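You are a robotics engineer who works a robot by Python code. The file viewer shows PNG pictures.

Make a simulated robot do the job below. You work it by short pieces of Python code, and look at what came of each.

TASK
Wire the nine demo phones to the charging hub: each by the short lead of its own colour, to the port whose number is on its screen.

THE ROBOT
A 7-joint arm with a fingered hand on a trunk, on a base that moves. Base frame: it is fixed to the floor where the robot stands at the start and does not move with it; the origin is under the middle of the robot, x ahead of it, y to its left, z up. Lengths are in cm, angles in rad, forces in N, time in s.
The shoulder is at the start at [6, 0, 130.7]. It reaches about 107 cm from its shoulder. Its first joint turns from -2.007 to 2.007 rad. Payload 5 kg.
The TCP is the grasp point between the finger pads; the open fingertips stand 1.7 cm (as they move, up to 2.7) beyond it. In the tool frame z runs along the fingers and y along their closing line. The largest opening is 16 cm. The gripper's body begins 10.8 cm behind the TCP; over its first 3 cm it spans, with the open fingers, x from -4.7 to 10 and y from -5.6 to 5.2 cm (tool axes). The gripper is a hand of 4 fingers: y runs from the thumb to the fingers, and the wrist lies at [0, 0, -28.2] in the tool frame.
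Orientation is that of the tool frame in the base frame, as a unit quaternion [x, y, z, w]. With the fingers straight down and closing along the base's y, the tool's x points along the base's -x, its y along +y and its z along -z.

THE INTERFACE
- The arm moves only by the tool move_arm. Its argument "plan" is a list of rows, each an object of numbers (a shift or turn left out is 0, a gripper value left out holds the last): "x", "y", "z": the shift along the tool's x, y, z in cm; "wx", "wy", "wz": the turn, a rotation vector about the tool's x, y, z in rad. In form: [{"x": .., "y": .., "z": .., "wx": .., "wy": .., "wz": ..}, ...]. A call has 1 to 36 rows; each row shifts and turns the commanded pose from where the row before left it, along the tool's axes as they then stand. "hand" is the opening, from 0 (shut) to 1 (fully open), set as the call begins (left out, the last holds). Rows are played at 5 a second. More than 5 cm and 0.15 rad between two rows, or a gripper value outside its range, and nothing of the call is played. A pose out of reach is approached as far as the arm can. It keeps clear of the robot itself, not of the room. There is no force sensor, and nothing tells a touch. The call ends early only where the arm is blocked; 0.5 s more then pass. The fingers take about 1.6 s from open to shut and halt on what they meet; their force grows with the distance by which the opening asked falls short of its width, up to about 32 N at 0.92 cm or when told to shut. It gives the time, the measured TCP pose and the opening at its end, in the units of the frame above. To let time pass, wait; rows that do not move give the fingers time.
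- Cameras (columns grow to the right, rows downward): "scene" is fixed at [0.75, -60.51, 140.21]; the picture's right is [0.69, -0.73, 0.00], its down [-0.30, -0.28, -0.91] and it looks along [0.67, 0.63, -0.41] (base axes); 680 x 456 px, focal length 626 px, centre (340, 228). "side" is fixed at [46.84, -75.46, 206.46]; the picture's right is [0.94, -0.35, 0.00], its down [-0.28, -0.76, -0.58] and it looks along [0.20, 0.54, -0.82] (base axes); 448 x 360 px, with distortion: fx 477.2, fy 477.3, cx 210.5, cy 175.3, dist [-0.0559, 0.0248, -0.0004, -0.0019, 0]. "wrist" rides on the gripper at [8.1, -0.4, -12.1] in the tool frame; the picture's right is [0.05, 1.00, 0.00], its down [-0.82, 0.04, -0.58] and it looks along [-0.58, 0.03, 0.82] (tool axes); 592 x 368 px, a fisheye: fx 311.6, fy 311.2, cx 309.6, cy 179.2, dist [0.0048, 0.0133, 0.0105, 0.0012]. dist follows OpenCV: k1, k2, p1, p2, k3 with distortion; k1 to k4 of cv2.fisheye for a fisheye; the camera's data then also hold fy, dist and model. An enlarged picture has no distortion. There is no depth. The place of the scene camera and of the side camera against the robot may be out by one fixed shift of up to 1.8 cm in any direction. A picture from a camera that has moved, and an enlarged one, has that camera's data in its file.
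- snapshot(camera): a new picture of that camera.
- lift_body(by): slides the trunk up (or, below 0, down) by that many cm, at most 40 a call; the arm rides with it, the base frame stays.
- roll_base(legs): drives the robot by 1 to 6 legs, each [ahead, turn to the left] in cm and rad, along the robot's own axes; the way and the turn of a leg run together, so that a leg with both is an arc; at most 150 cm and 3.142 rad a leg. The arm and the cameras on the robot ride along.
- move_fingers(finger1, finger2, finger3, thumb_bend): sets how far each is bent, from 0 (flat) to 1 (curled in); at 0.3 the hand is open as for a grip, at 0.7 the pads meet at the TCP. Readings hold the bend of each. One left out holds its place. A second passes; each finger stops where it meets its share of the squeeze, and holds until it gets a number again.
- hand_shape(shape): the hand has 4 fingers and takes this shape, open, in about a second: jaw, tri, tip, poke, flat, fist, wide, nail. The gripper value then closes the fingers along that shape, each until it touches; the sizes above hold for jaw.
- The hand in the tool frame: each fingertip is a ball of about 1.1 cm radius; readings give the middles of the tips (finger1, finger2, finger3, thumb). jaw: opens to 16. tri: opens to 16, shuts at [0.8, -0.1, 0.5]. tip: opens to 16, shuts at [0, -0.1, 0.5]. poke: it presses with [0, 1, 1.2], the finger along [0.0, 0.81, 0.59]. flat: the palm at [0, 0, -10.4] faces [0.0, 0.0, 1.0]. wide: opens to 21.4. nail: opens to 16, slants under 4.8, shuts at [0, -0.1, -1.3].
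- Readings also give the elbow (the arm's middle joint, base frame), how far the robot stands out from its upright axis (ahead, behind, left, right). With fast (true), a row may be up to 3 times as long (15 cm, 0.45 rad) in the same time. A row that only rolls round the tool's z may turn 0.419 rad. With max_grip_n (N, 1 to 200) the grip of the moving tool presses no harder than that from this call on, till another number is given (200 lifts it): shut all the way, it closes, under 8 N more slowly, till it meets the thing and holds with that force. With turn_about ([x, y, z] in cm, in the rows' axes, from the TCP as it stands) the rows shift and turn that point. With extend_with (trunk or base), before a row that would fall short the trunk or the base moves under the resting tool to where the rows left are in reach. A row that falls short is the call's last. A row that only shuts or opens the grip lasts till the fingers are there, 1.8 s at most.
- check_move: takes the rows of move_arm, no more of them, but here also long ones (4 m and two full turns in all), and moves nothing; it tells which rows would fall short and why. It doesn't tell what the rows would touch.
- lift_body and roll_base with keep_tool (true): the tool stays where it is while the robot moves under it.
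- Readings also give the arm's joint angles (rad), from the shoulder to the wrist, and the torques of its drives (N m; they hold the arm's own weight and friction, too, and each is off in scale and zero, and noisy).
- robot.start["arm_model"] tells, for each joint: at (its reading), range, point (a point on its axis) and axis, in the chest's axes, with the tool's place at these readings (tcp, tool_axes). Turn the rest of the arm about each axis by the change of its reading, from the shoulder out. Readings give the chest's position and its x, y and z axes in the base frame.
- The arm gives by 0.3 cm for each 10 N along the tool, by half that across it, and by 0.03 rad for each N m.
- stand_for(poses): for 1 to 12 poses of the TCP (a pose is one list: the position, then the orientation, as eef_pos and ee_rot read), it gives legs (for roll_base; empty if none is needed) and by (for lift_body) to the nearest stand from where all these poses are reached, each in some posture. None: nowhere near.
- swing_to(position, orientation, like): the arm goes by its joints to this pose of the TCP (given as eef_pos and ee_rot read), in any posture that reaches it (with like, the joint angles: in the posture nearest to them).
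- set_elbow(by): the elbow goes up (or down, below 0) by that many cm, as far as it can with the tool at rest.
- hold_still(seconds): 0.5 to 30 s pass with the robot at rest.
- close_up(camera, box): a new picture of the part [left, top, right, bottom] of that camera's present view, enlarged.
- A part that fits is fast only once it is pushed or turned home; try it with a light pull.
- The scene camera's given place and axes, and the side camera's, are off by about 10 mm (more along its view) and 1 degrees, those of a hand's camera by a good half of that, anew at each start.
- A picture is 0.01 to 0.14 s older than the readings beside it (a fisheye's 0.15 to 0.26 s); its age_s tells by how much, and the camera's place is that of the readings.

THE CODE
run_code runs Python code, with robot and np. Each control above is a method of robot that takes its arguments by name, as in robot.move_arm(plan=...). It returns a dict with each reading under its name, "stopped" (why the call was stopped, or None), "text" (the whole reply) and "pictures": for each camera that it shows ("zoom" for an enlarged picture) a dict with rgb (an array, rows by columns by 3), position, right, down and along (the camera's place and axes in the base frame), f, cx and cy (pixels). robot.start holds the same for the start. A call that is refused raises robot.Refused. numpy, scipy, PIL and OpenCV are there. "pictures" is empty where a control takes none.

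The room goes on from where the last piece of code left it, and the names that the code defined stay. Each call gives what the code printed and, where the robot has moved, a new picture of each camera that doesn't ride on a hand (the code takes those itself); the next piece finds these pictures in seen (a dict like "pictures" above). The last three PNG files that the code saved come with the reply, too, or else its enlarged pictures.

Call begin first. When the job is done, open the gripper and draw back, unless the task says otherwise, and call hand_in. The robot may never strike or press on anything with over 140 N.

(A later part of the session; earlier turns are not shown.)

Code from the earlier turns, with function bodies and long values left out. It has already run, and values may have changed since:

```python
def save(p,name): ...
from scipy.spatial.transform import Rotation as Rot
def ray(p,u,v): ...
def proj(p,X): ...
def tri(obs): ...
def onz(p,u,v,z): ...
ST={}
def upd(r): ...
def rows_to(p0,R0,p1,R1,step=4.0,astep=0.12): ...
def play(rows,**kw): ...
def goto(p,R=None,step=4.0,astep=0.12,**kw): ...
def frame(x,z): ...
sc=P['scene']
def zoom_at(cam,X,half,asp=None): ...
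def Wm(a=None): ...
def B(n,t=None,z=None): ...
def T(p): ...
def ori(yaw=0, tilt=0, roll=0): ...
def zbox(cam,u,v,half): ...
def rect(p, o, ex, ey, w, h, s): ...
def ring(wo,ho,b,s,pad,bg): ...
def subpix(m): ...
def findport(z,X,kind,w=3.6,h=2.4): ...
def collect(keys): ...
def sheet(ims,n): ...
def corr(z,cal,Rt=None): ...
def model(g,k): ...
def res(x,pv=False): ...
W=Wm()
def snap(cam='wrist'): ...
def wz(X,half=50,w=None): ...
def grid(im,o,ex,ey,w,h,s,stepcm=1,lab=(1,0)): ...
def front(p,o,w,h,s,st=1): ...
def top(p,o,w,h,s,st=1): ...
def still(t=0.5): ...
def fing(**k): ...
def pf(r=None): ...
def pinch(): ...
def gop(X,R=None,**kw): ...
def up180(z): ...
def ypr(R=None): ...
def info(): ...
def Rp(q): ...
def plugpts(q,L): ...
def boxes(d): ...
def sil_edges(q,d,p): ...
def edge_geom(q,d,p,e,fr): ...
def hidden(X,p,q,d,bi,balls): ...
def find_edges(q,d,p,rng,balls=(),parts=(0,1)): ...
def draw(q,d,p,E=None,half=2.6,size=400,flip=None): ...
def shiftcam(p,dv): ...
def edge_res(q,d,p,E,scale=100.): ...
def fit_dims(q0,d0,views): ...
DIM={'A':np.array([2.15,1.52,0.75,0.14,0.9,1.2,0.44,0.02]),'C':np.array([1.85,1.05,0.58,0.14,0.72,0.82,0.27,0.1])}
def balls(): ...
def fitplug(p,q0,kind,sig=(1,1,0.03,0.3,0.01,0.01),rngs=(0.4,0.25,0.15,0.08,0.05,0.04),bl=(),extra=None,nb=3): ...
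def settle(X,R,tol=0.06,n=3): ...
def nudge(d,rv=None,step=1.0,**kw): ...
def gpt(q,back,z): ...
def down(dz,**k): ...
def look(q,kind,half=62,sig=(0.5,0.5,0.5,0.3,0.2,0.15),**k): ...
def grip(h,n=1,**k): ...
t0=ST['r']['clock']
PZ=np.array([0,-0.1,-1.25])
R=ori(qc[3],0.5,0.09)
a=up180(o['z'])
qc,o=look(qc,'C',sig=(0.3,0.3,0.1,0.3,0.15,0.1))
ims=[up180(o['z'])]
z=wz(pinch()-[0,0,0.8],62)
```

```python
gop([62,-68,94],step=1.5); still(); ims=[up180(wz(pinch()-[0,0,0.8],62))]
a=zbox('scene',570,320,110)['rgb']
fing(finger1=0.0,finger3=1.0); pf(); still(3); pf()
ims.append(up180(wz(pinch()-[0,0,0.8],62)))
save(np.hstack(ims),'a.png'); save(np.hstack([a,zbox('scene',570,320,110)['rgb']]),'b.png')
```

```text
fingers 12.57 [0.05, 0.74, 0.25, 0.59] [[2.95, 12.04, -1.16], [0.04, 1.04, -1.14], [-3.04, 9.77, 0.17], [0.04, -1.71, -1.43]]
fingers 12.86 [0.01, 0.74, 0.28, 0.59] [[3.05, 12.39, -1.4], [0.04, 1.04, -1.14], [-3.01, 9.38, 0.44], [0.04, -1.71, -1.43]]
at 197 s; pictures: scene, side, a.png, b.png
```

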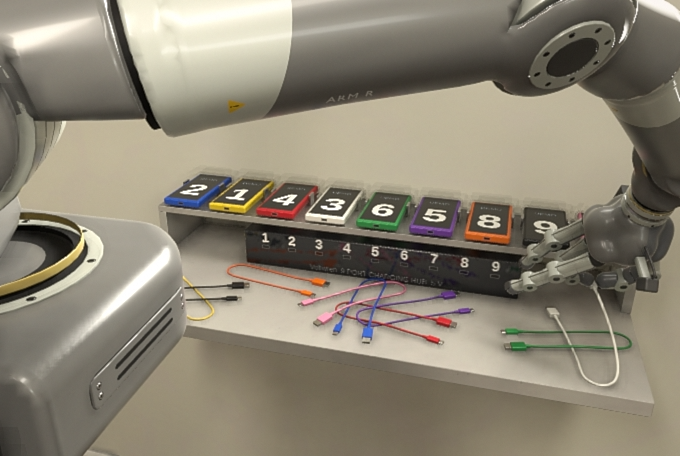

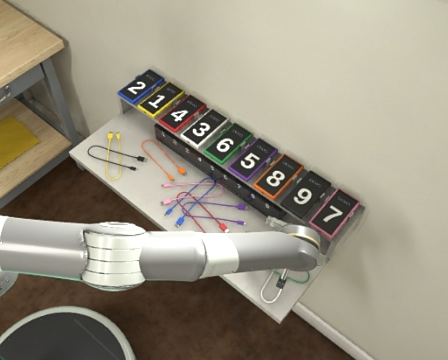

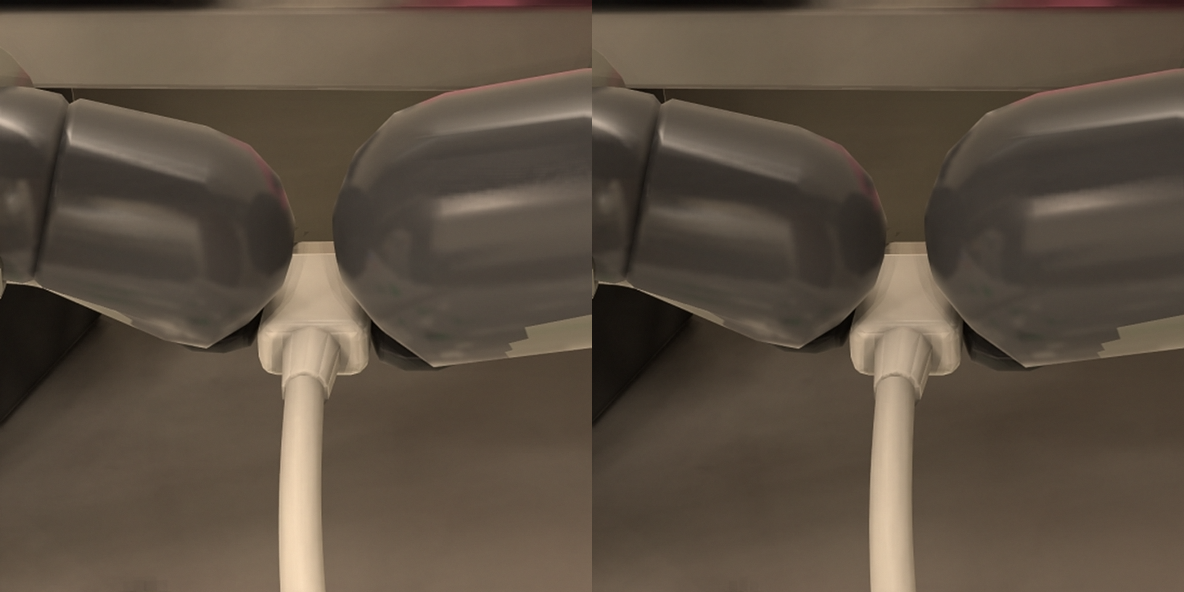

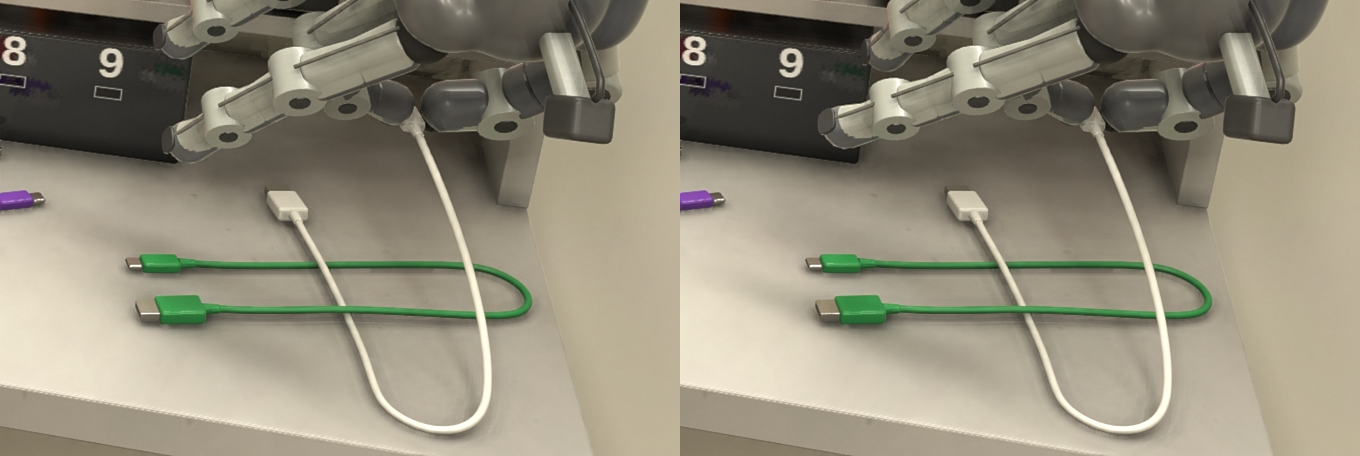

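```python
play([{}],max_grip_n=15); pf(); still(1); pf()
fing(finger3=1.0); pf(); still(2); pf(); still(2); pf()
ims=[up180(wz(pinch()-[0,0,0.8],62))]
save(np.hstack(ims),'a.png'); save(up180(snap()),'b.png')
```

```text
fingers 12.99 [0.0, 0.74, 0.35, 0.59] [[3.02, 12.51, -1.58], [0.04, 1.04, -1.14], [-3.05, 8.14, 0.99], [0.04, -1.71, -1.43]]
fingers 13.05 [0.0, 0.74, 0.38, 0.59] [[3.01, 12.62, -1.57], [0.04, 1.04, -1.14], [-3.0, 7.33, 1.22], [0.04, -1.71, -1.43]]
fingers 13.3 [0.0, 0.74, 0.5, 0.59] [[3.04, 12.83, -1.81], [0.04, 1.04, -1.14], [-2.96, 4.76, 1.4], [0.04, -1.71, -1.43]]
fingers 13.28 [0.0, 0.74, 0.52, 0.59] [[3.04, 12.83, -1.81], [0.04, 1.04, -1.14], [-2.99, 4.14, 1.55], [0.04, -1.71, -1.43]]
fingers 13.28 [0.0, 0.74, 0.52, 0.59] [[3.04, 12.83, -1.81], [0.04, 1.04, -1.14], [-2.99, 4.14, 1.55], [0.04, -1.71, -1.43]]
at 204 s; pictures: scene, side, a.png, b.png
```

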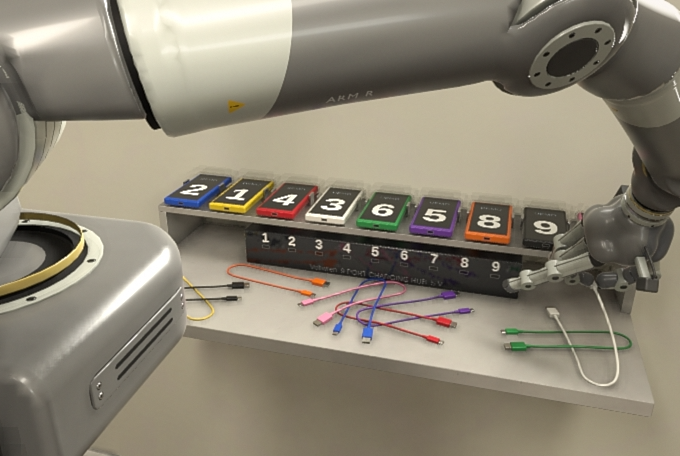

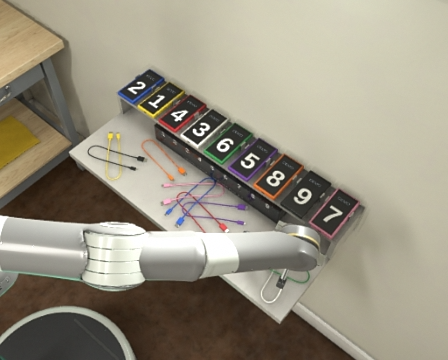

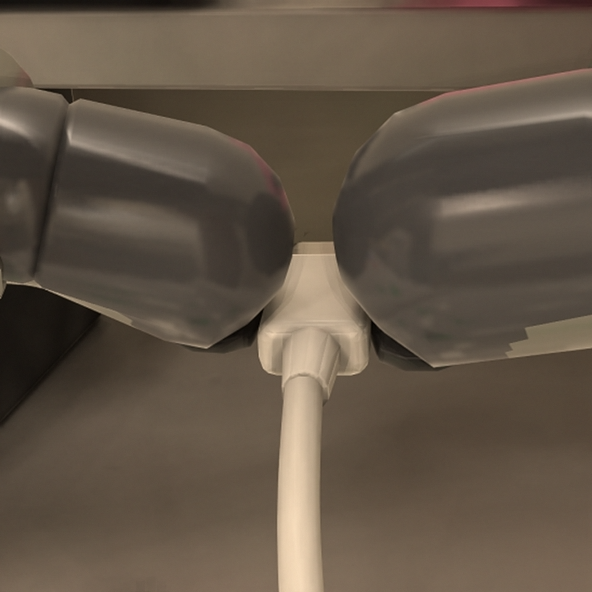

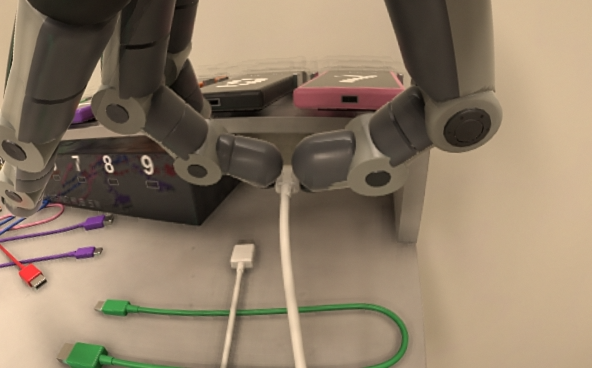

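```python
for i in range(4):
    fing(finger3=1.0); pf()
still(2); pf()
save(up180(wz(pinch()-[0,0,0.8],62)),'a.png'); save(up180(snap()),'b.png')
```

```text
fingers 13.23 [0.0, 0.75, 0.66, 0.9] [[3.04, 12.83, -1.81], [0.0, 0.76, -1.16], [-2.95, 1.55, 0.89], [0.02, -1.66, -1.23]]
fingers 13.07 [0.0, 0.75, 0.81, 0.57] [[3.04, 12.83, -1.81], [-0.06, 0.77, -1.32], [-2.94, -1.56, -0.77], [0.01, -1.47, -1.5]]
fingers 13.07 [0.0, 0.75, 0.86, 0.57] [[3.04, 12.83, -1.81], [-0.06, 0.77, -1.32], [-2.99, -2.26, -1.88], [0.01, -1.47, -1.5]]
fingers 13.07 [0.0, 0.75, 0.91, 0.57] [[3.04, 12.83, -1.81], [-0.06, 0.77, -1.32], [-2.94, -2.6, -3.02], [0.01, -1.47, -1.5]]
fingers 13.03 [0.0, 0.75, 0.99, 0.62] [[3.04, 12.83, -1.81], [-0.06, 0.77, -1.32], [-2.95, -2.67, -5.04], [0.01, -1.47, -1.5]]
at 211 s; pictures: scene, side, a.png, b.png
```

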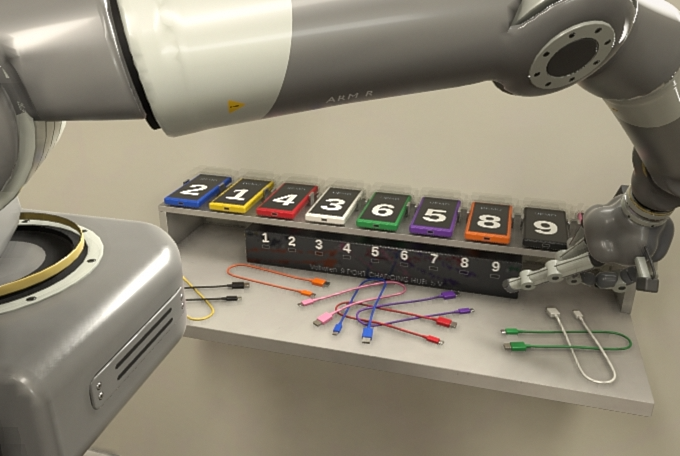

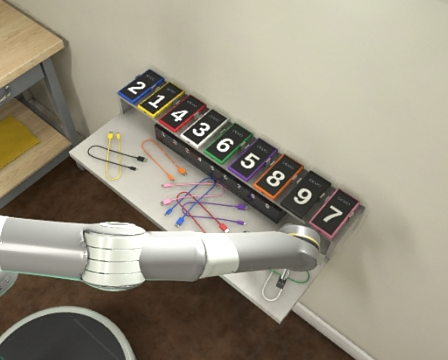

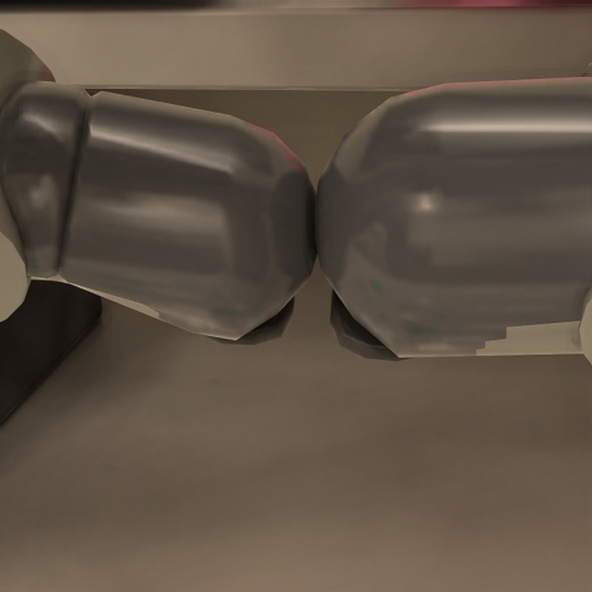

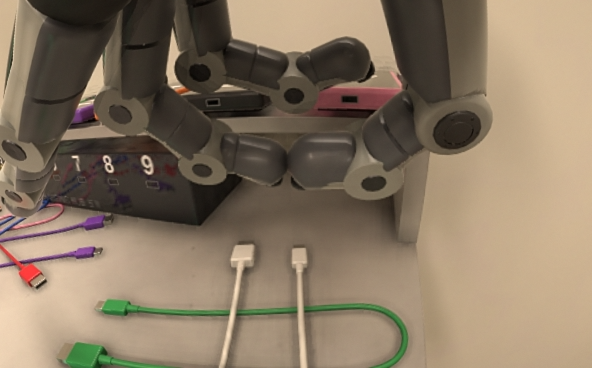

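```python
gop([54,-60,102],ori(0.1,0.3))
p=np.array([38,-29,116.]); x=sc['position']-p; x/=np.linalg.norm(x); z=np.array([0,0,-1.]); z-=x*(x@z)
r=goto(p,frame(x,z),max_grip_n=200); r=upd(robot.set_elbow(by=30)); print(r['joint angles'])
upd(robot.hand_shape(shape='poke')); still(2); pf()
z=zoom_at('scene',ST['p']-ST['R'][:,2]*4+ST['R'][:,1]*1,140); save(z,'a.png'); save(up180(snap()),'b.png')
```

```text
[0.925, 0.131, 0.344, 2.304, -0.761, 1.297, -2.44]
poke 0.01 [0.81, 0.8, 0.81, 0.35] [[3.04, 1.41, -3.95], [-0.09, 1.42, -3.98], [-2.97, 1.36, -4.0], [-0.06, 0.09, 0.42]]
at 219 s; pictures: scene, side, a.png, b.png
```

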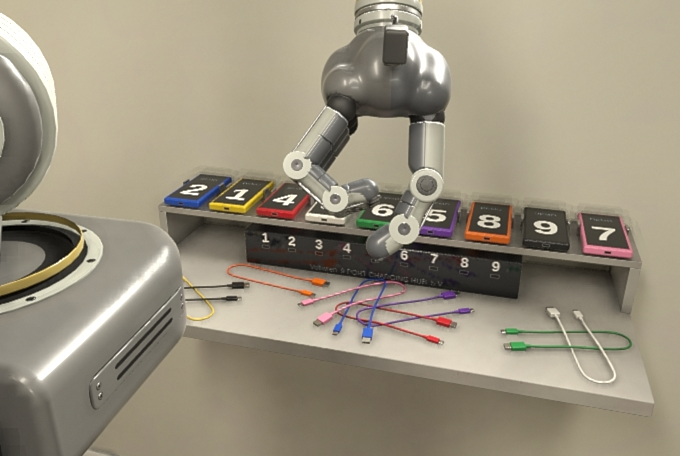

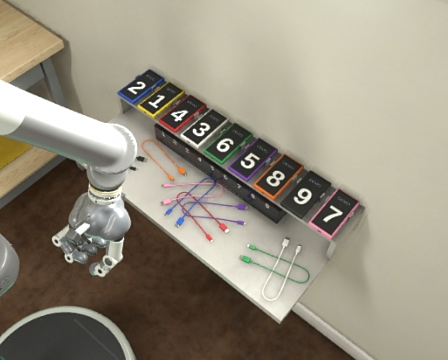

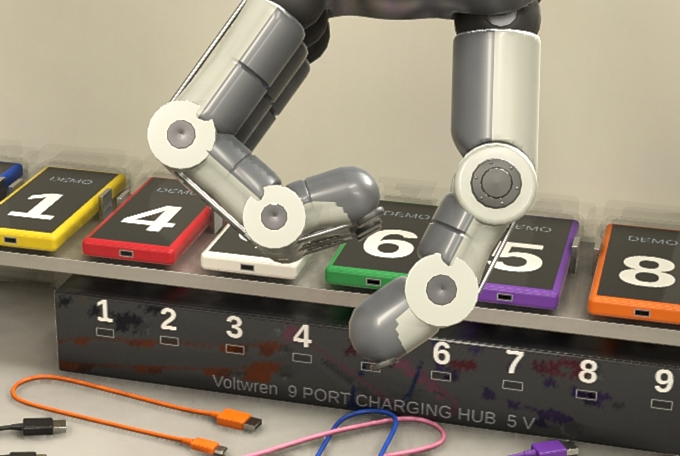

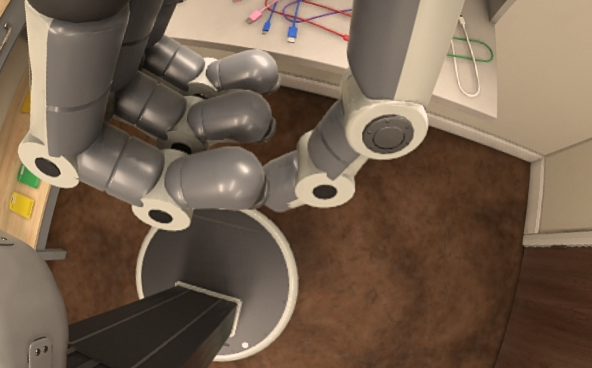

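```python
ZT=85.1
BOX={'hub':([69.22,-58,80],[84,-8.1,91.9]),'shelf':([69.85,-76,93.2],[84,9.6,94.4]),'sideL':([69.85,8.2,80],[84,9.6,94]),'sideR':([69.85,-76,80],[84,-74.4,94]),
'phones':([69.22,-74.3,95],[84,8.3,96.4]),'clips':([73,-75,95],[84,9,97.3]),'wall':([83.5,-200,0],[100,200,300]),'table':([47,-75.8,82],[84,9.6,ZT])}
def chain(pts,n=4):
    out=[]
    for a,b in zip(pts[:-1],pts[1:]): out+=[np.array(a)+(np.array(b)-np.array(a))*s for s in np.linspace(0,1,n,endpoint=False)]
    return out+[np.array(pts[-1])]
def handsph(shape='nail',o=0.4):
    S={}
    if shape=='nail':
        S['f2']=chain([(0,1.5+o,-1.2,1.1),(0,4+o,-1.9,1.15),(0,6.3+.6*o,-5.5,1.35),(0,4.3,-10.1,1.3)])
        S['th']=chain([(0,-1.7-o,-1.38,1.3),(0,-4.1-o,-1.97,1.35),(0,-6.65-.6*o,-5.35,1.7),(0,-4.3,-10.1,1.5)])
        for nm,x in(('f1',3),('f3',-3)): S[nm]=chain([(x,12.4,-1.45,1.15),(x,10.8,-4.3,1.25),(x,7.8,-7.3,1.35),(x,4.3,-10.1,1.3)])
    else:
        S['th']=chain([(0,0.1,0.42,1.3),(0,-1.9,-1.4,1.4),(0,-3.7,-5.2,1.7),(0,-3.9,-10.1,1.5)])
        for nm,x in(('f1',3),('f2',0),('f3',-3)): S[nm]=chain([(x,1.4,-4,1.15),(x,4,-3.8,1.25),(x,7.2,-6.6,1.35),(x,4.3,-10.1,1.3)])
    S['palm']=[np.array((x,y,z,2.5)) for x in(-2.3,0,2.3) for y in(-3.1,0,2.8) for z in(-13.3,-17)]+[np.array((0,0,z,4.6)) for z in(-21,-25,-29,-33)]
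    S['cam']=[np.array((9.0,-0.5,-12.6,2.6)),np.array((6,-0.5,-14,1.8))]
    return S
def clear(X,R,shape='nail',pz=None,show=1.0,o=0.4):
    pz=PZ if pz is None else pz; p=B(X)-R@pz; out=[]
    for nm,s in handsph(shape,o).items():
        s=np.array(s); c=T(p+s[:,:3]@R.T)
        for bn,(lo,hi) in BOX.items():
            dd=np.maximum(np.array(lo)-c,c-np.array(hi)); d=np.where((dd>0).any(1),np.linalg.norm(np.maximum(dd,0),axis=1),dd.max(1))-s[:,3]
            if d.min()<show: out.append((nm,bn,round(float(d.min()),2)))
    return out
PZN=np.array([0,-0.1,-1.28]); PZP=np.array([0,0.1,0.42]); PZ=PZP
def tq(): return np.array(ST['r']['joint torques'])
AM=robot.start['arm_model']
def jac():
    r=ST['r']; qj=np.array(r['joint angles'])-np.array(AM['at']); Rm=np.eye(3); t=np.zeros(3); P_=[];A_=[]
    for i in range(7):
        pt=Rm@np.array(AM['point'][i])+t; ax=Rm@np.array(AM['axis'][i]); P_.append(pt);A_.append(ax)
        D=Rot.from_rotvec(ax/np.linalg.norm(ax)*qj[i]).as_matrix(); Rm=D@Rm; t=D@(t-pt)+pt
    tcp=Rm@np.array(AM['tcp'])+t; C=np.array(r['chest axes']).T
    return np.array([T(C@np.cross(a,(tcp-p_)/100)) for a,p_ in zip(A_,P_)])
def force(t0):
    J=jac(); w=np.array([1,1,1,1,2,2,2.]); return -np.linalg.lstsq(J*w[:,None],(tq()-t0)*w,rcond=None)[0]
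qk=np.array([56.03,-12.25,85.4,-1.17,-0.03,0])
R=ori(-0.6,0.1,-0.35); X=gpt(qk,0.95,87.0); print(clear(X,R,'poke'))
gop([50,-20,104],ori(-0.3,0.1,0)); gop(X+[0,0,8],R); settle(X+[0,0,0.9],R); info()
t0=tq(); 
for i in range(6):
    down(0.3 if i<2 else 0.15); print(pinch(),force(t0),ST['r']['fingertips'][3])
    if force(t0)[2]>2.5: break
save(zoom_at('side',B(pinch()),45),'a.png'); save(up180(snap()),'b.png')
```

```text
[('th', 'table', 0.6)]
pinch [ 55.669 -11.419  87.843] yaw,tilt,roll [-0.607  0.099 -0.349] j [-0.187, 1.098, 0.145, 1.461, -0.833, 1.044, -0.546] t 226.5
[ 55.593 -11.265  87.463] [-0.157  0.162  0.475] [0.02, 0.01, 0.41]
[ 55.62  -11.234  87.263] [ 0.081 -0.03   0.277] [0.02, 0.01, 0.41]
[ 55.526 -11.093  87.033] [-0.311  0.247  3.191] [0.02, 0.01, 0.41]
at 230 s; pictures: scene, side, a.png, b.png
```

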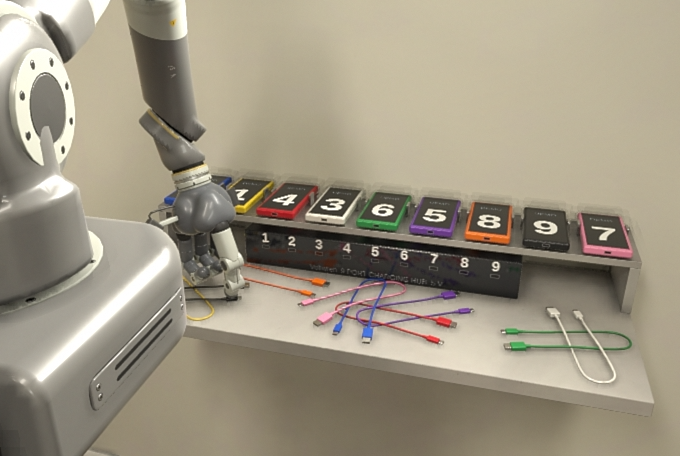

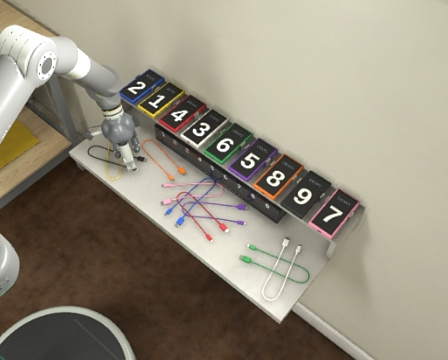

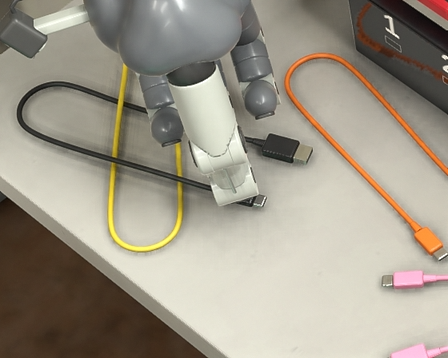

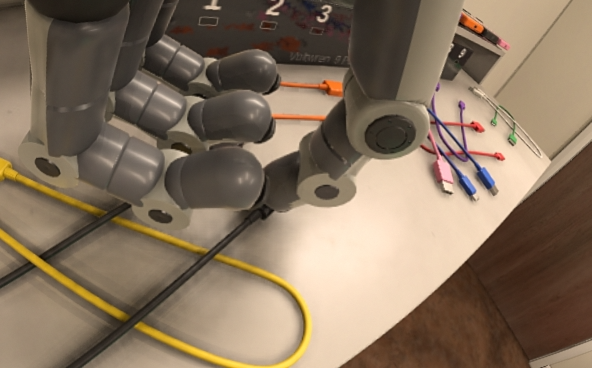

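```python
def rel(d,step=1.0,rv=None,**k):
    # relative move of the commanded pose (table frame), turning about the pinch point
    R0=ST['R']; R1=R0 if rv is None else W@Rot.from_rotvec(rv).as_matrix()@W.T@R0
    p1=ST['p']+R0@PZ+B(d)-R1@PZ
    return play(rows_to(ST['p'],R0,p1,R1,step,0.06),**k)
for i in range(2):
    rel([-1.7,-1.8,0],0.7); still(); print(pinch(),force(t0))
save(zoom_at('side',B(pinch()),45),'a.png')
rel([0,0,7],2)
save(zoom_at('side',B(53,-8,85),55),'b.png')
```

```text
[ 53.873 -13.065  87.133] [0.074 0.563 2.173]
[ 52.228 -14.939  87.113] [0.586 0.547 3.528]
at 235 s; pictures: scene, side, a.png, b.png
```

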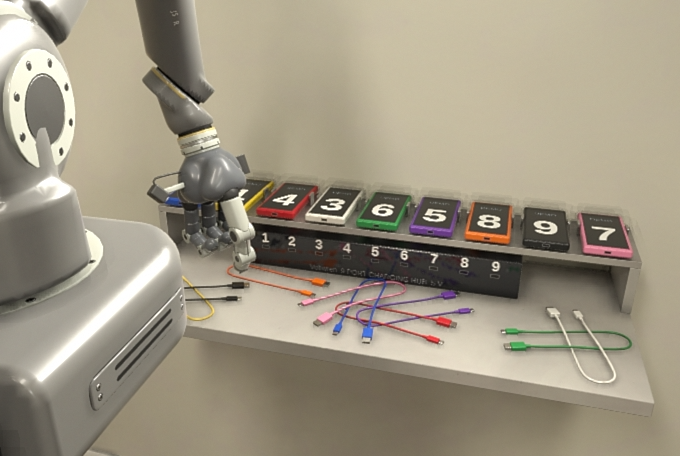

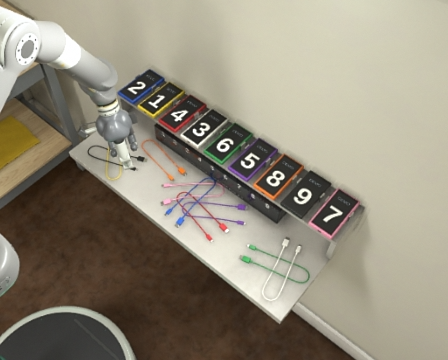

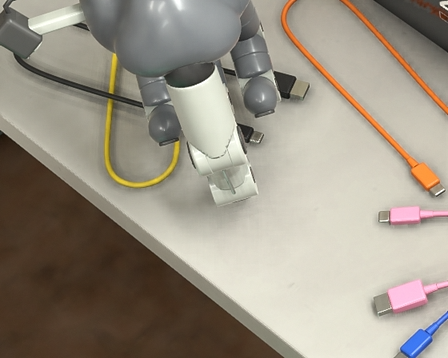

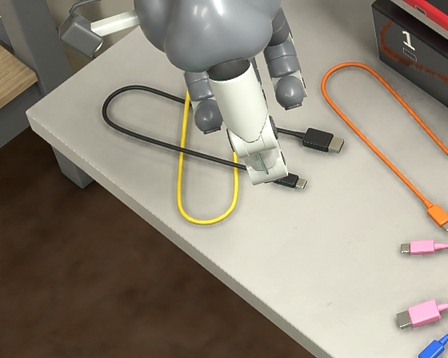

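```python
R=ori(-1.17,0.15,-0.45); X=gpt(qk,0.95,87.0); print(clear(X,R,'poke'))
gop(X+[0,0,4],R); settle(X+[0,0,0.6],R); info()
down(0.15); t0=tq()
for i in range(4):
    down(0.2); print(pinch(),force(t0),ST['r']['fingertips'][3])
ims=[zoom_at('scene',B(pinch()),57)['rgb']]; a=up180(wz(pinch(),60))
rel([-0.7,-0.8,0],0.4); still(); print(pinch(),force(t0))
ims.append(zoom_at('scene',B(pinch()),57)['rgb'])
save(np.hstack(ims),'a.png'); save(np.hstack([a,up180(wz(pinch(),60))]),'b.png')
```

```text
[('th', 'table', 0.6)]
pinch [ 55.799 -11.465  87.603] yaw,tilt,roll [-1.172  0.154 -0.453] j [-0.206, 1.243, 0.068, 1.161, -0.695, 1.407, -0.389] t 239.2
[ 55.739 -11.365  87.363] [ 0.171 -0.049  0.652] [0.02, 0.01, 0.41]
[ 55.803 -11.479  87.163] [-0.191 -0.271  1.394] [0.02, 0.01, 0.41]
[ 55.849 -11.458  87.143] [-0.656 -0.257  8.394] [0.01, -0.13, 0.45]
[ 55.817 -11.475  87.143] [-1.184 -1.026 13.8  ] [0.01, -0.07, 0.42]
[ 54.974 -12.153  86.622] [ 0.324 -0.227  3.575]
at 246 s; pictures: scene, side, a.png, b.png
```

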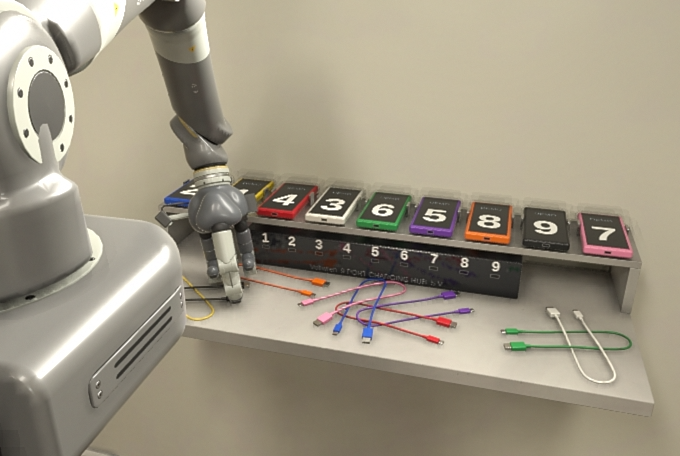

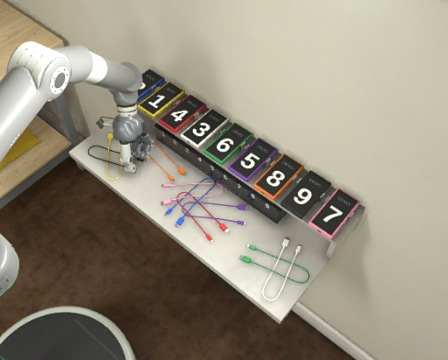

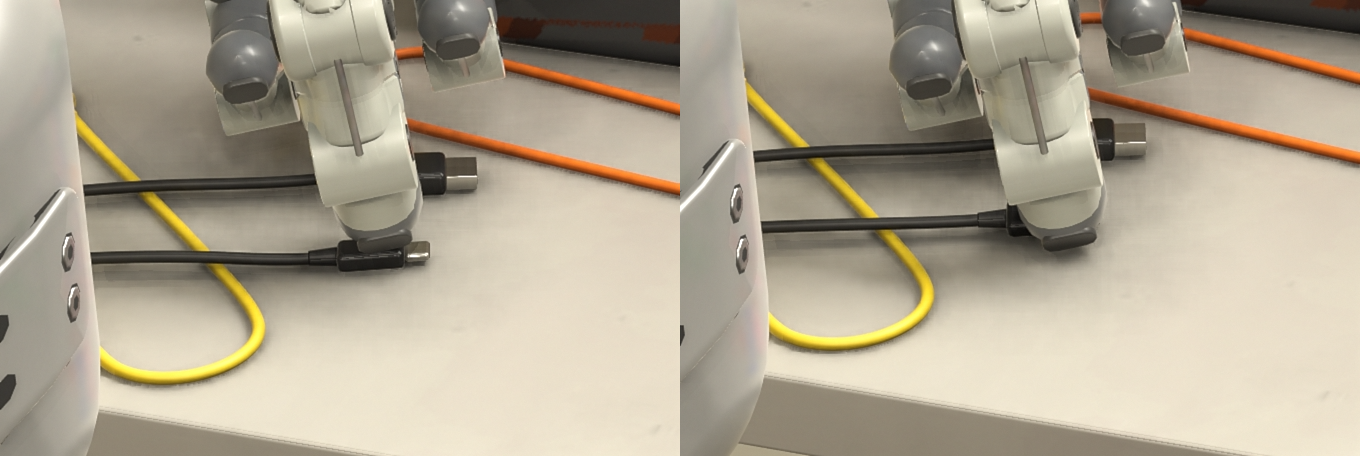

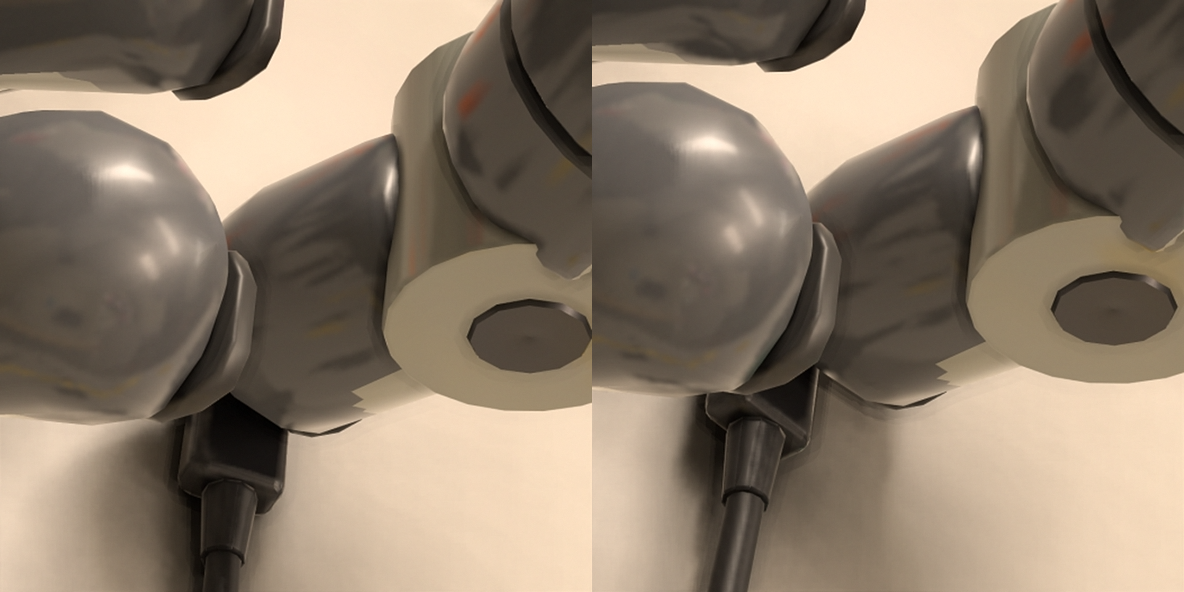

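```python
rel([0,0,1],1); rel([0,0,10],3)
PZ=PZN
gop([56,-6,103],ori(0,-0.2)); upd(robot.hand_shape(shape='nail')); still(1.5); pf()
def topview(n,t,wid=36,s=24,tilt=-0.25,z=104,half=170,yaw=0):
    gop([n,t,z],ori(yaw,tilt)); still(); zz=wz([58,t,85.4],half); ST['top']=(zz,t,wid,s)
    return top(zz,[58,t,85.45],wid,26,s,2)
save(topview(56,-8),'a.png')
```

```text
nail 16.01 [0.01, 0.3, 0.02, 0.3] [[2.97, 12.46, -1.52], [-0.05, 9.1, 0.68], [-2.99, 12.55, -1.51], [-0.01, -9.31, 0.42]]
at 254 s; pictures: scene, side, a.png
```

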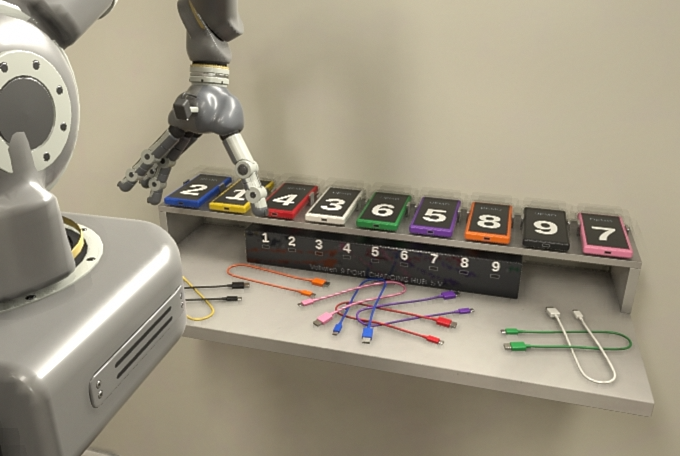

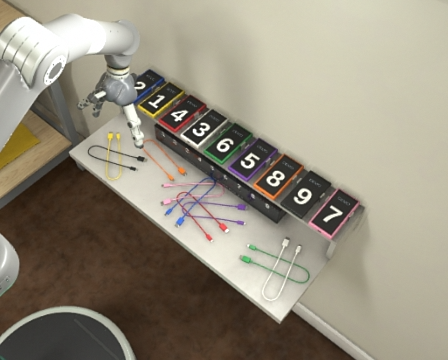

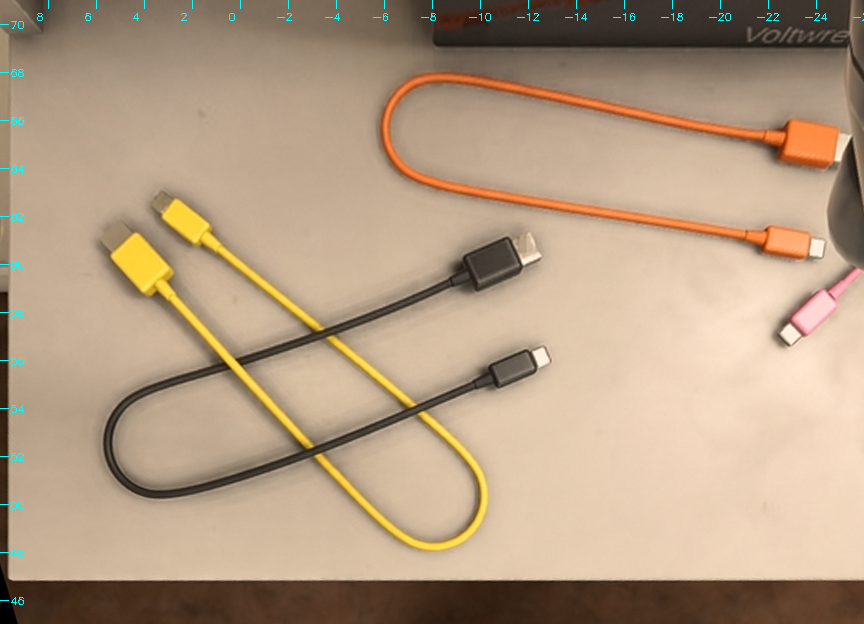

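```python
def t2w(u,v,k=1):
    zz,t,wid,s=ST['top']; return np.array([58+13-v/s,t+wid/2-u/s])
def qfrom(front,rear,kind):
    # pixel positions in the last top view: tip end and rear end of the body
    a=t2w(*front); b=t2w(*rear); yaw=np.arctan2(a[1]-b[1],a[0]-b[0]); c=(a+b)/2; d=DIM[kind]
    o=c+np.array([np.cos(yaw),np.sin(yaw)])*(d[0]-d[4])/2
    return np.array([o[0],o[1],ZT+d[2]/2,yaw,-0.03,0])
def setgrip(w):
    for i in range(3):
        grip(w/16,max_grip_n=200)
        if abs(ST['r']['gripper_width']-w)<0.25: break
def gotoy(X,yaw,tilt,roll=0,**k):
    # go there turning the short or the long way, as the unwrapped yaw says
    y0=ST.get('yaw',0.); a=ypr(); y0=a[0]+2*np.pi*round((y0-a[0])/2/np.pi); X0=pinch(); X=np.array(X,float)
    step=k.pop('step',4.0); astep=k.pop('astep',0.12)
    n=max(1,int(np.ceil(abs(yaw-y0)/0.7))); rows=[]; p0,R0=ST['p'],ST['R']
    for i in range(1,n+1):
        s=i/n; R1=ori(y0+(yaw-y0)*s,a[1]+(tilt-a[1])*s,a[2]+(roll-a[2])*s); p1=B(X0+(X-X0)*s)-R1@PZ
        rows+=rows_to(p0,R0,p1,R1,step,astep); p0,R0=p1,R1
    r=play(rows,**k); ST['yaw']=yaw
    e=np.linalg.norm(pinch()-X); ea=np.linalg.norm(Rot.from_matrix(ST['R'].T@ori(yaw,tilt,roll)).as_rotvec())
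    if e>1 or ea>0.04: print('SHORT',e,ea,r['joint angles']); ST['yaw']=y0+(ypr()[0]-y0+np.pi)%(2*np.pi)-np.pi if abs(yaw-y0)<3 else yaw; raise RuntimeError('short move')
    return r
def hover(q,kind,tilt,roll,back,dyaw=0,op=None,h=3.6):
    op=op or (DIM[kind][1]+0.7); yaw=q[3]+dyaw; R=ori(yaw,tilt,roll); X=gpt(q,back,ZT+1.4)
    c=[x for x in clear(X,R,show=0.6) if not(x[1]=='table' and x[0] in('f2','th'))]; print('clearance',c)
    if any(x[2]<0.15 and x[1]!='table' for x in c): raise RuntimeError('no room')
    if pinch()[2]>ZT+6 or np.linalg.norm((pinch()-X)[:2])>2:
        if abs(ST['r']['gripper_width']-op)>0.3: setgrip(op)
        Xh=X+[0,0,8]
        while clear(Xh,R,show=0.5): Xh=Xh+[-0.5,0,0]
        gotoy(Xh,yaw,tilt,roll)
    settle(X+[0,0,h-1.4],R,tol=0.15,n=2)
    q,o=look(q,kind,sig=(1,1,0.1,0.3,0.08,0.04)); return q,o
qk=qfrom((550,354),(494,376),'C'); print(qk)
ST['yaw']=0
qk,o=hover(qk,'C',0.25,0.06,1.3,dyaw=0.2); save(o['im'],'a.png'); save(up180(snap()),'b.png'); info()
```

```text
[ 55.998 -12.276  85.39   -1.196  -0.03    0.   ]
clearance [('f1', 'table', 0.42)]
plug [ 55.779 -12.045  85.391  -1.142  -0.111   0.003] 61 58 0.0026 balls in plug frame [-1.521  2.32   3.301] [-0.945 -1.682  3.316]
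pinch [ 55.679 -11.159  88.853] yaw,tilt,roll [-0.996  0.248  0.058] j [-0.36, 0.965, -0.129, 1.798, -0.527, 0.337, 0.093] t 262.4
at 262 s; pictures: scene, side, a.png, b.png
```

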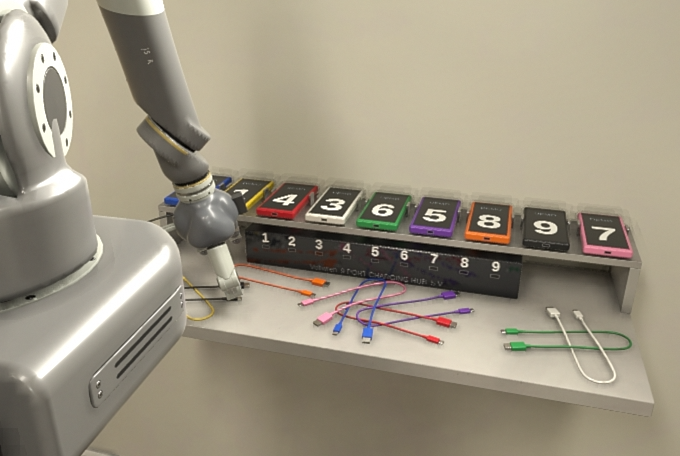

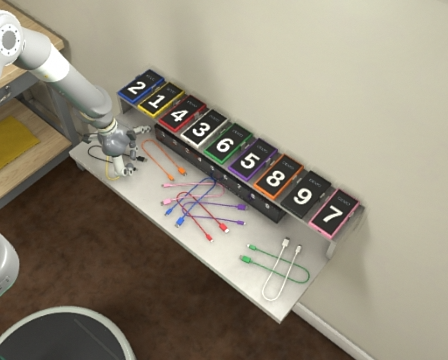

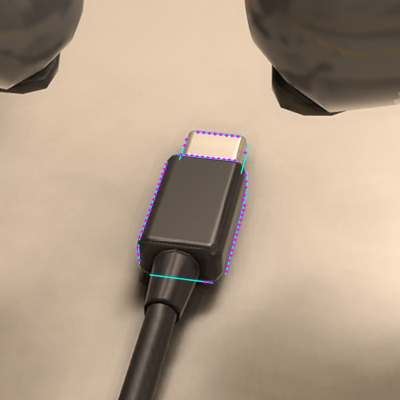

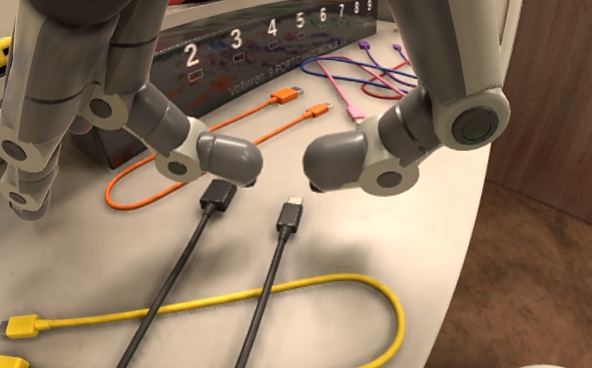

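```python
CONE=(0.27,0.205,0.8)
_sil=sil_edges; _geom=edge_geom; _hid=hidden
def sil_edges(q,d,p): return _sil(q,d,p)+[(2,-1),(2,1)]
def edge_geom(q,d,p,e,fr):
    if e[0]<2: return _geom(q,d,p,e,fr)
    s=0.25+0.7*fr; Ax=plugpts(q,np.stack([-d[0]-s*CONE[2],0*s,0*s],1)); r=CONE[0]+(CONE[1]-CONE[0])*s
    ax=W@Rp(q)[:,0]; v=p['position']-Ax; v/=np.linalg.norm(v,axis=1)[:,None]
    va=v@ax; e1=v-np.outer(va,ax); n1=np.linalg.norm(e1,axis=1); e1/=n1[:,None]; e2=np.cross(ax,e1)*e[1]
    k=(CONE[0]-CONE[1])/CONE[2]; c=np.clip(k*va/n1,-.9,.9); nn=e1*c[:,None]+e2*np.sqrt(1-c*c)[:,None]
    X=Ax+nn*r[:,None]; uv=proj(p,X); tg=proj(p,X+(ax+k*nn)*0.05)-uv; n2=proj(p,X+e2*0.05)-uv
    tg/=np.linalg.norm(tg,axis=1)[:,None]+1e-9; nr=np.stack([-tg[:,1],tg[:,0]],1); nr*=np.sign((nr*n2).sum(1))[:,None]
    return X,uv,nr,tg
def hidden(X,p,q,d,bi,balls):
    if bi<2: return _hid(X,p,q,d,bi,balls)
    return np.zeros(len(X),bool)
_fe=find_edges
def find_edges(q,d,p,rng,balls=(),parts=(0,1)): return _fe(q,d,p,rng,balls,(0,1,2) if 1 in parts else parts)
def q2tool(q): return ST['R'].T@(B(q[:3])-ST['p']), ST['R'].T@W@Rp(q)
def tool2q(h,p=None,R=None):
    p=ST['p'] if p is None else p; R=ST['R'] if R is None else R
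    a=Rot.from_matrix(W.T@R@h[1]).as_euler('ZYX'); return np.r_[T(p+R@h[0]),a[0],-a[1],a[2]]
def touchdown(zexp=None,thr=2.5,step=0.12,n=9):
    down(0.15); t0=tq()
    for i in range(n):
        down(step); f=force(t0)
        if f[2]>thr: break
    print('touch',pinch(),f); return f
def grasp(q,kind,tilt,roll,back,dyaw=0,fN=5,lift=1.6):
    R=ori(q[3]+dyaw,tilt,roll); X=gpt(q,back,ZT+1.4+0.6)
    settle(X,R,tol=0.12,n=2); q,o=look(q,kind,sig=(0.5,0.5,0.1,0.1,0.08,0.04))
    d=gpt(q,back,0)-pinch(); d[2]=0
    if np.linalg.norm(d)>0.08: rel(d)
    touchdown(); q,o0=look(q,kind,sig=(0.3,0.3,0.1,0.05,0.05,0.04))
    grip(0.0,max_grip_n=fN); still(0.8)
    q=q.copy(); q[4]=0; ST['hand']=q2tool(q); ST['kind']=kind
    for i in range(int(round(lift/0.8))): rel([0,0,0.8])
    still(); pf(); return o0
def inhand(half=55,**k):
    q=tool2q(ST['hand']); kw=dict(sig=(0.3,0.3,0.3,0.15,0.12,0.12),rngs=(0.3,0.2,0.12,0.08,0.05,0.04,0.03),nb=1); kw.update(k)
    q,o=look(q,ST['kind'],half=half,**kw); ST['hand']=q2tool(q); return q,o
o0=grasp(qk,'C',0.25,0.06,1.3,dyaw=0.2)
q,o=inhand(); print(ypr()); save(np.hstack([o0['im'],o['im']]),'a.png')
```

```text
plug [ 55.642 -12.017  85.373  -1.16   -0.091  -0.003] 63 54 0.0049 balls in plug frame [-1.83   2.146  1.558] [-0.982 -1.807  1.543]
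touch [ 54.963 -10.854  86.321] [-0.503  0.805  2.814]
plug [ 56.055 -12.153  85.29   -1.158  -0.071  -0.009] 73 68 0.0023 balls in plug frame [-2.127  1.521  0.9  ] [-1.285 -2.434  0.846]
nail 0.27 [0.15, 0.74, 0.14, 0.86] [[3.03, 10.89, -0.34], [-0.06, 1.21, -1.17], [-2.99, 10.93, -0.41], [-0.06, -1.64, -1.38]]
plug [ 55.759 -12.217  86.581  -1.196  -0.337  -0.142] 17 17 0.0042 balls in plug frame [-2.09   1.036  0.694] [-1.479 -1.752  0.539]
[-0.946  0.249  0.062]
at 275 s; pictures: scene, side, a.png
```

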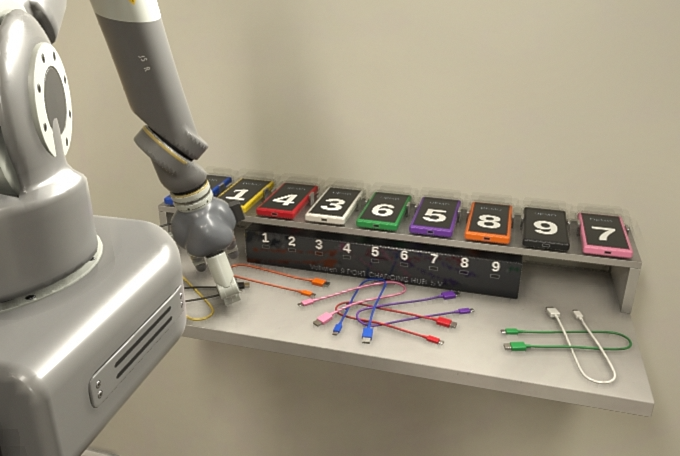

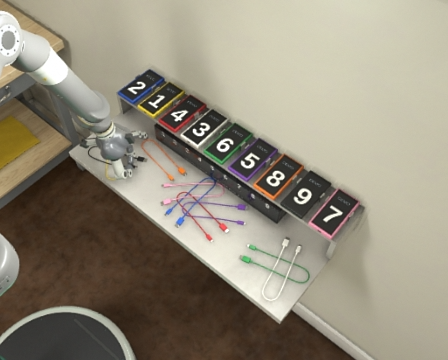

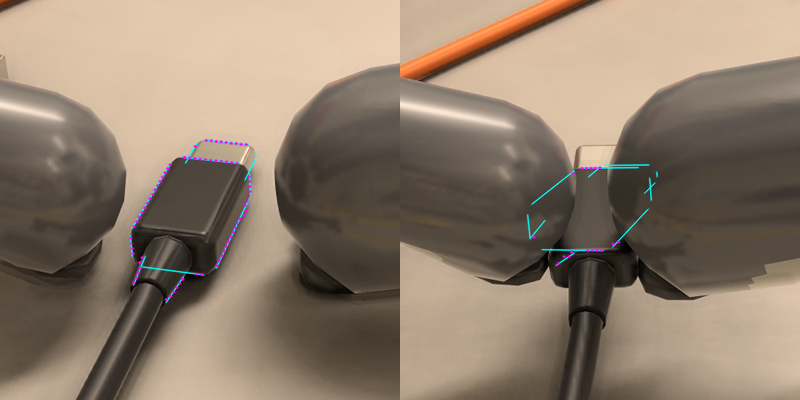

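```python
def handpose(kind,tilt,back,dz=None):
    # nominal pose of a plug squared by the nails, in the tool frame
    f=np.array(ST['r']['fingertips']); c=(f[1]+f[3])/2; c[0]=0; c[1]=(f[1][1]-0.74+f[3][1]+0.92)/2
    ex=np.array([-np.cos(tilt),0,np.sin(tilt)]); ey=np.array([0,1.,0]); ez=np.cross(ex,ey)
    dz=dz or (1.0 if kind=='C' else 0.98)
    return c+ex*back-ez*dz,np.stack([ex,ey,ez],1)
def hrel(q):
    p,R=q2tool(q); th=np.arctan2(R[2,0],-R[0,0]); return 'in hand: tilt %.3f yaw %.3f roll %.3f pos %s'%(th,np.arcsin(R[1,0]),-np.arcsin(R[1,2]),p)
ST['hand']=handpose('C',0.25,1.7)
q,o=inhand(sig=(0.3,0.3,0.3,0.05,0.12,0.04)); print(hrel(q)); save(o['im'],'a.png')
ims=[]
gotoy([56,-8,96],-0.95,0.25,0,step=2); still(); ims.append(zoom_at('side',B(55,-4,90),70)['rgb'])
gotoy([58,-4,106],-0.95,0.25,0,step=2); still(); ims.append(zoom_at('side',B(55,-4,90),70)['rgb'])
save(np.hstack(ims),'b.png'); save(up180(snap()),'c.png')
```

```text
plug [ 55.849 -12.117  86.667  -0.961  -0.01    0.034] 35 33 0.0045 balls in plug frame [-1.464  1.416  1.052] [-1.474 -1.439  1.176]
in hand: tilt 0.259 yaw -0.015 roll -0.028 pos [-1.195 -0.257  0.178]
at 279 s; pictures: scene, side, a.png, b.png, c.png
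```

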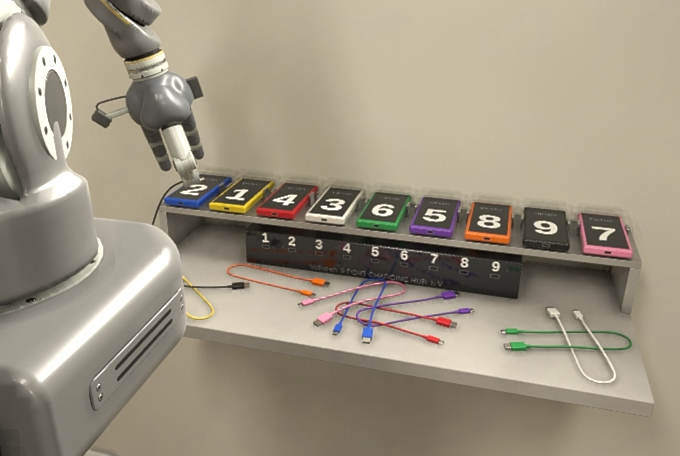

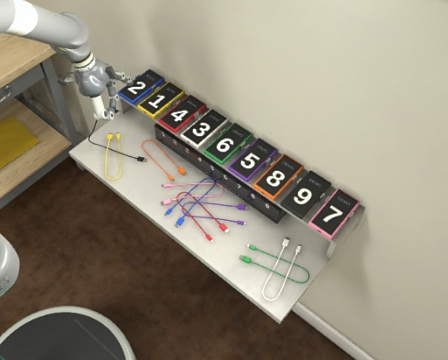

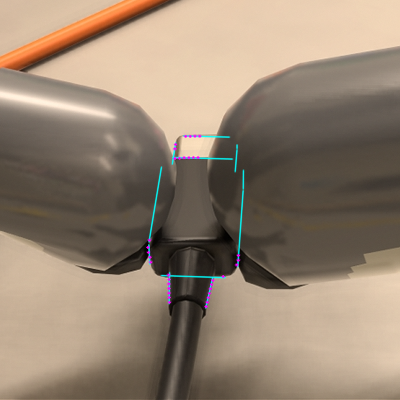

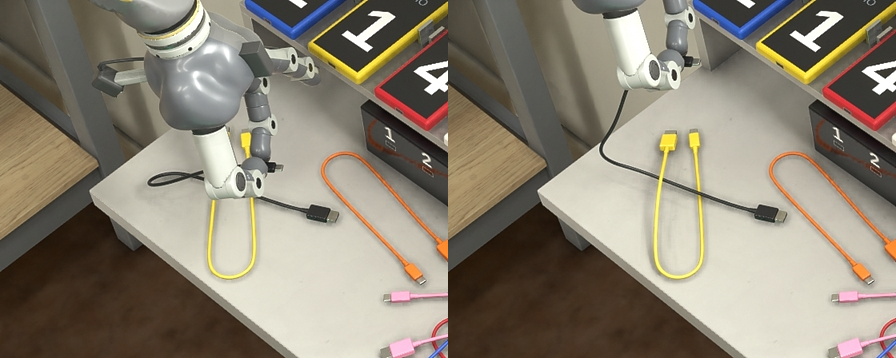

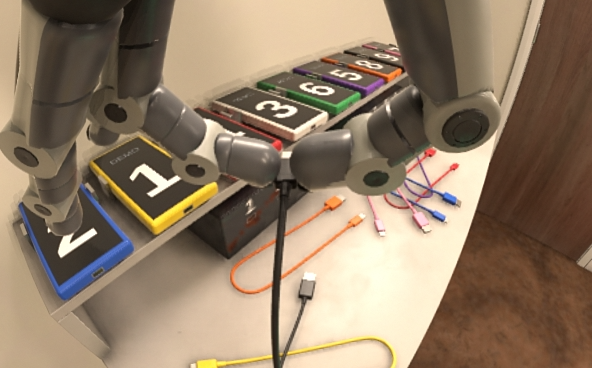

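```python
ims=[]
for X in ([58,2,112],[58,3,118],[58,2,124]):
    gotoy(X,-0.95,0.25,0,step=1.5); still(); ims.append(zoom_at('side',B(55,-4,92),70)['rgb'])
save(np.hstack(ims),'b.png'); pf(); info()
```

```text
nail 0.29 [0.15, 0.74, 0.14, 0.86] [[3.03, 10.89, -0.34], [-0.06, 1.21, -1.17], [-2.99, 10.93, -0.41], [-0.06, -1.64, -1.38]]
pinch [ 58.024   2.026 123.981] yaw,tilt,roll [-0.95   0.249 -0.002] j [-0.456, 0.534, 0.003, 1.445, -0.656, 1.354, -0.403] t 286.3
at 287 s; pictures: scene, side, b.png
```

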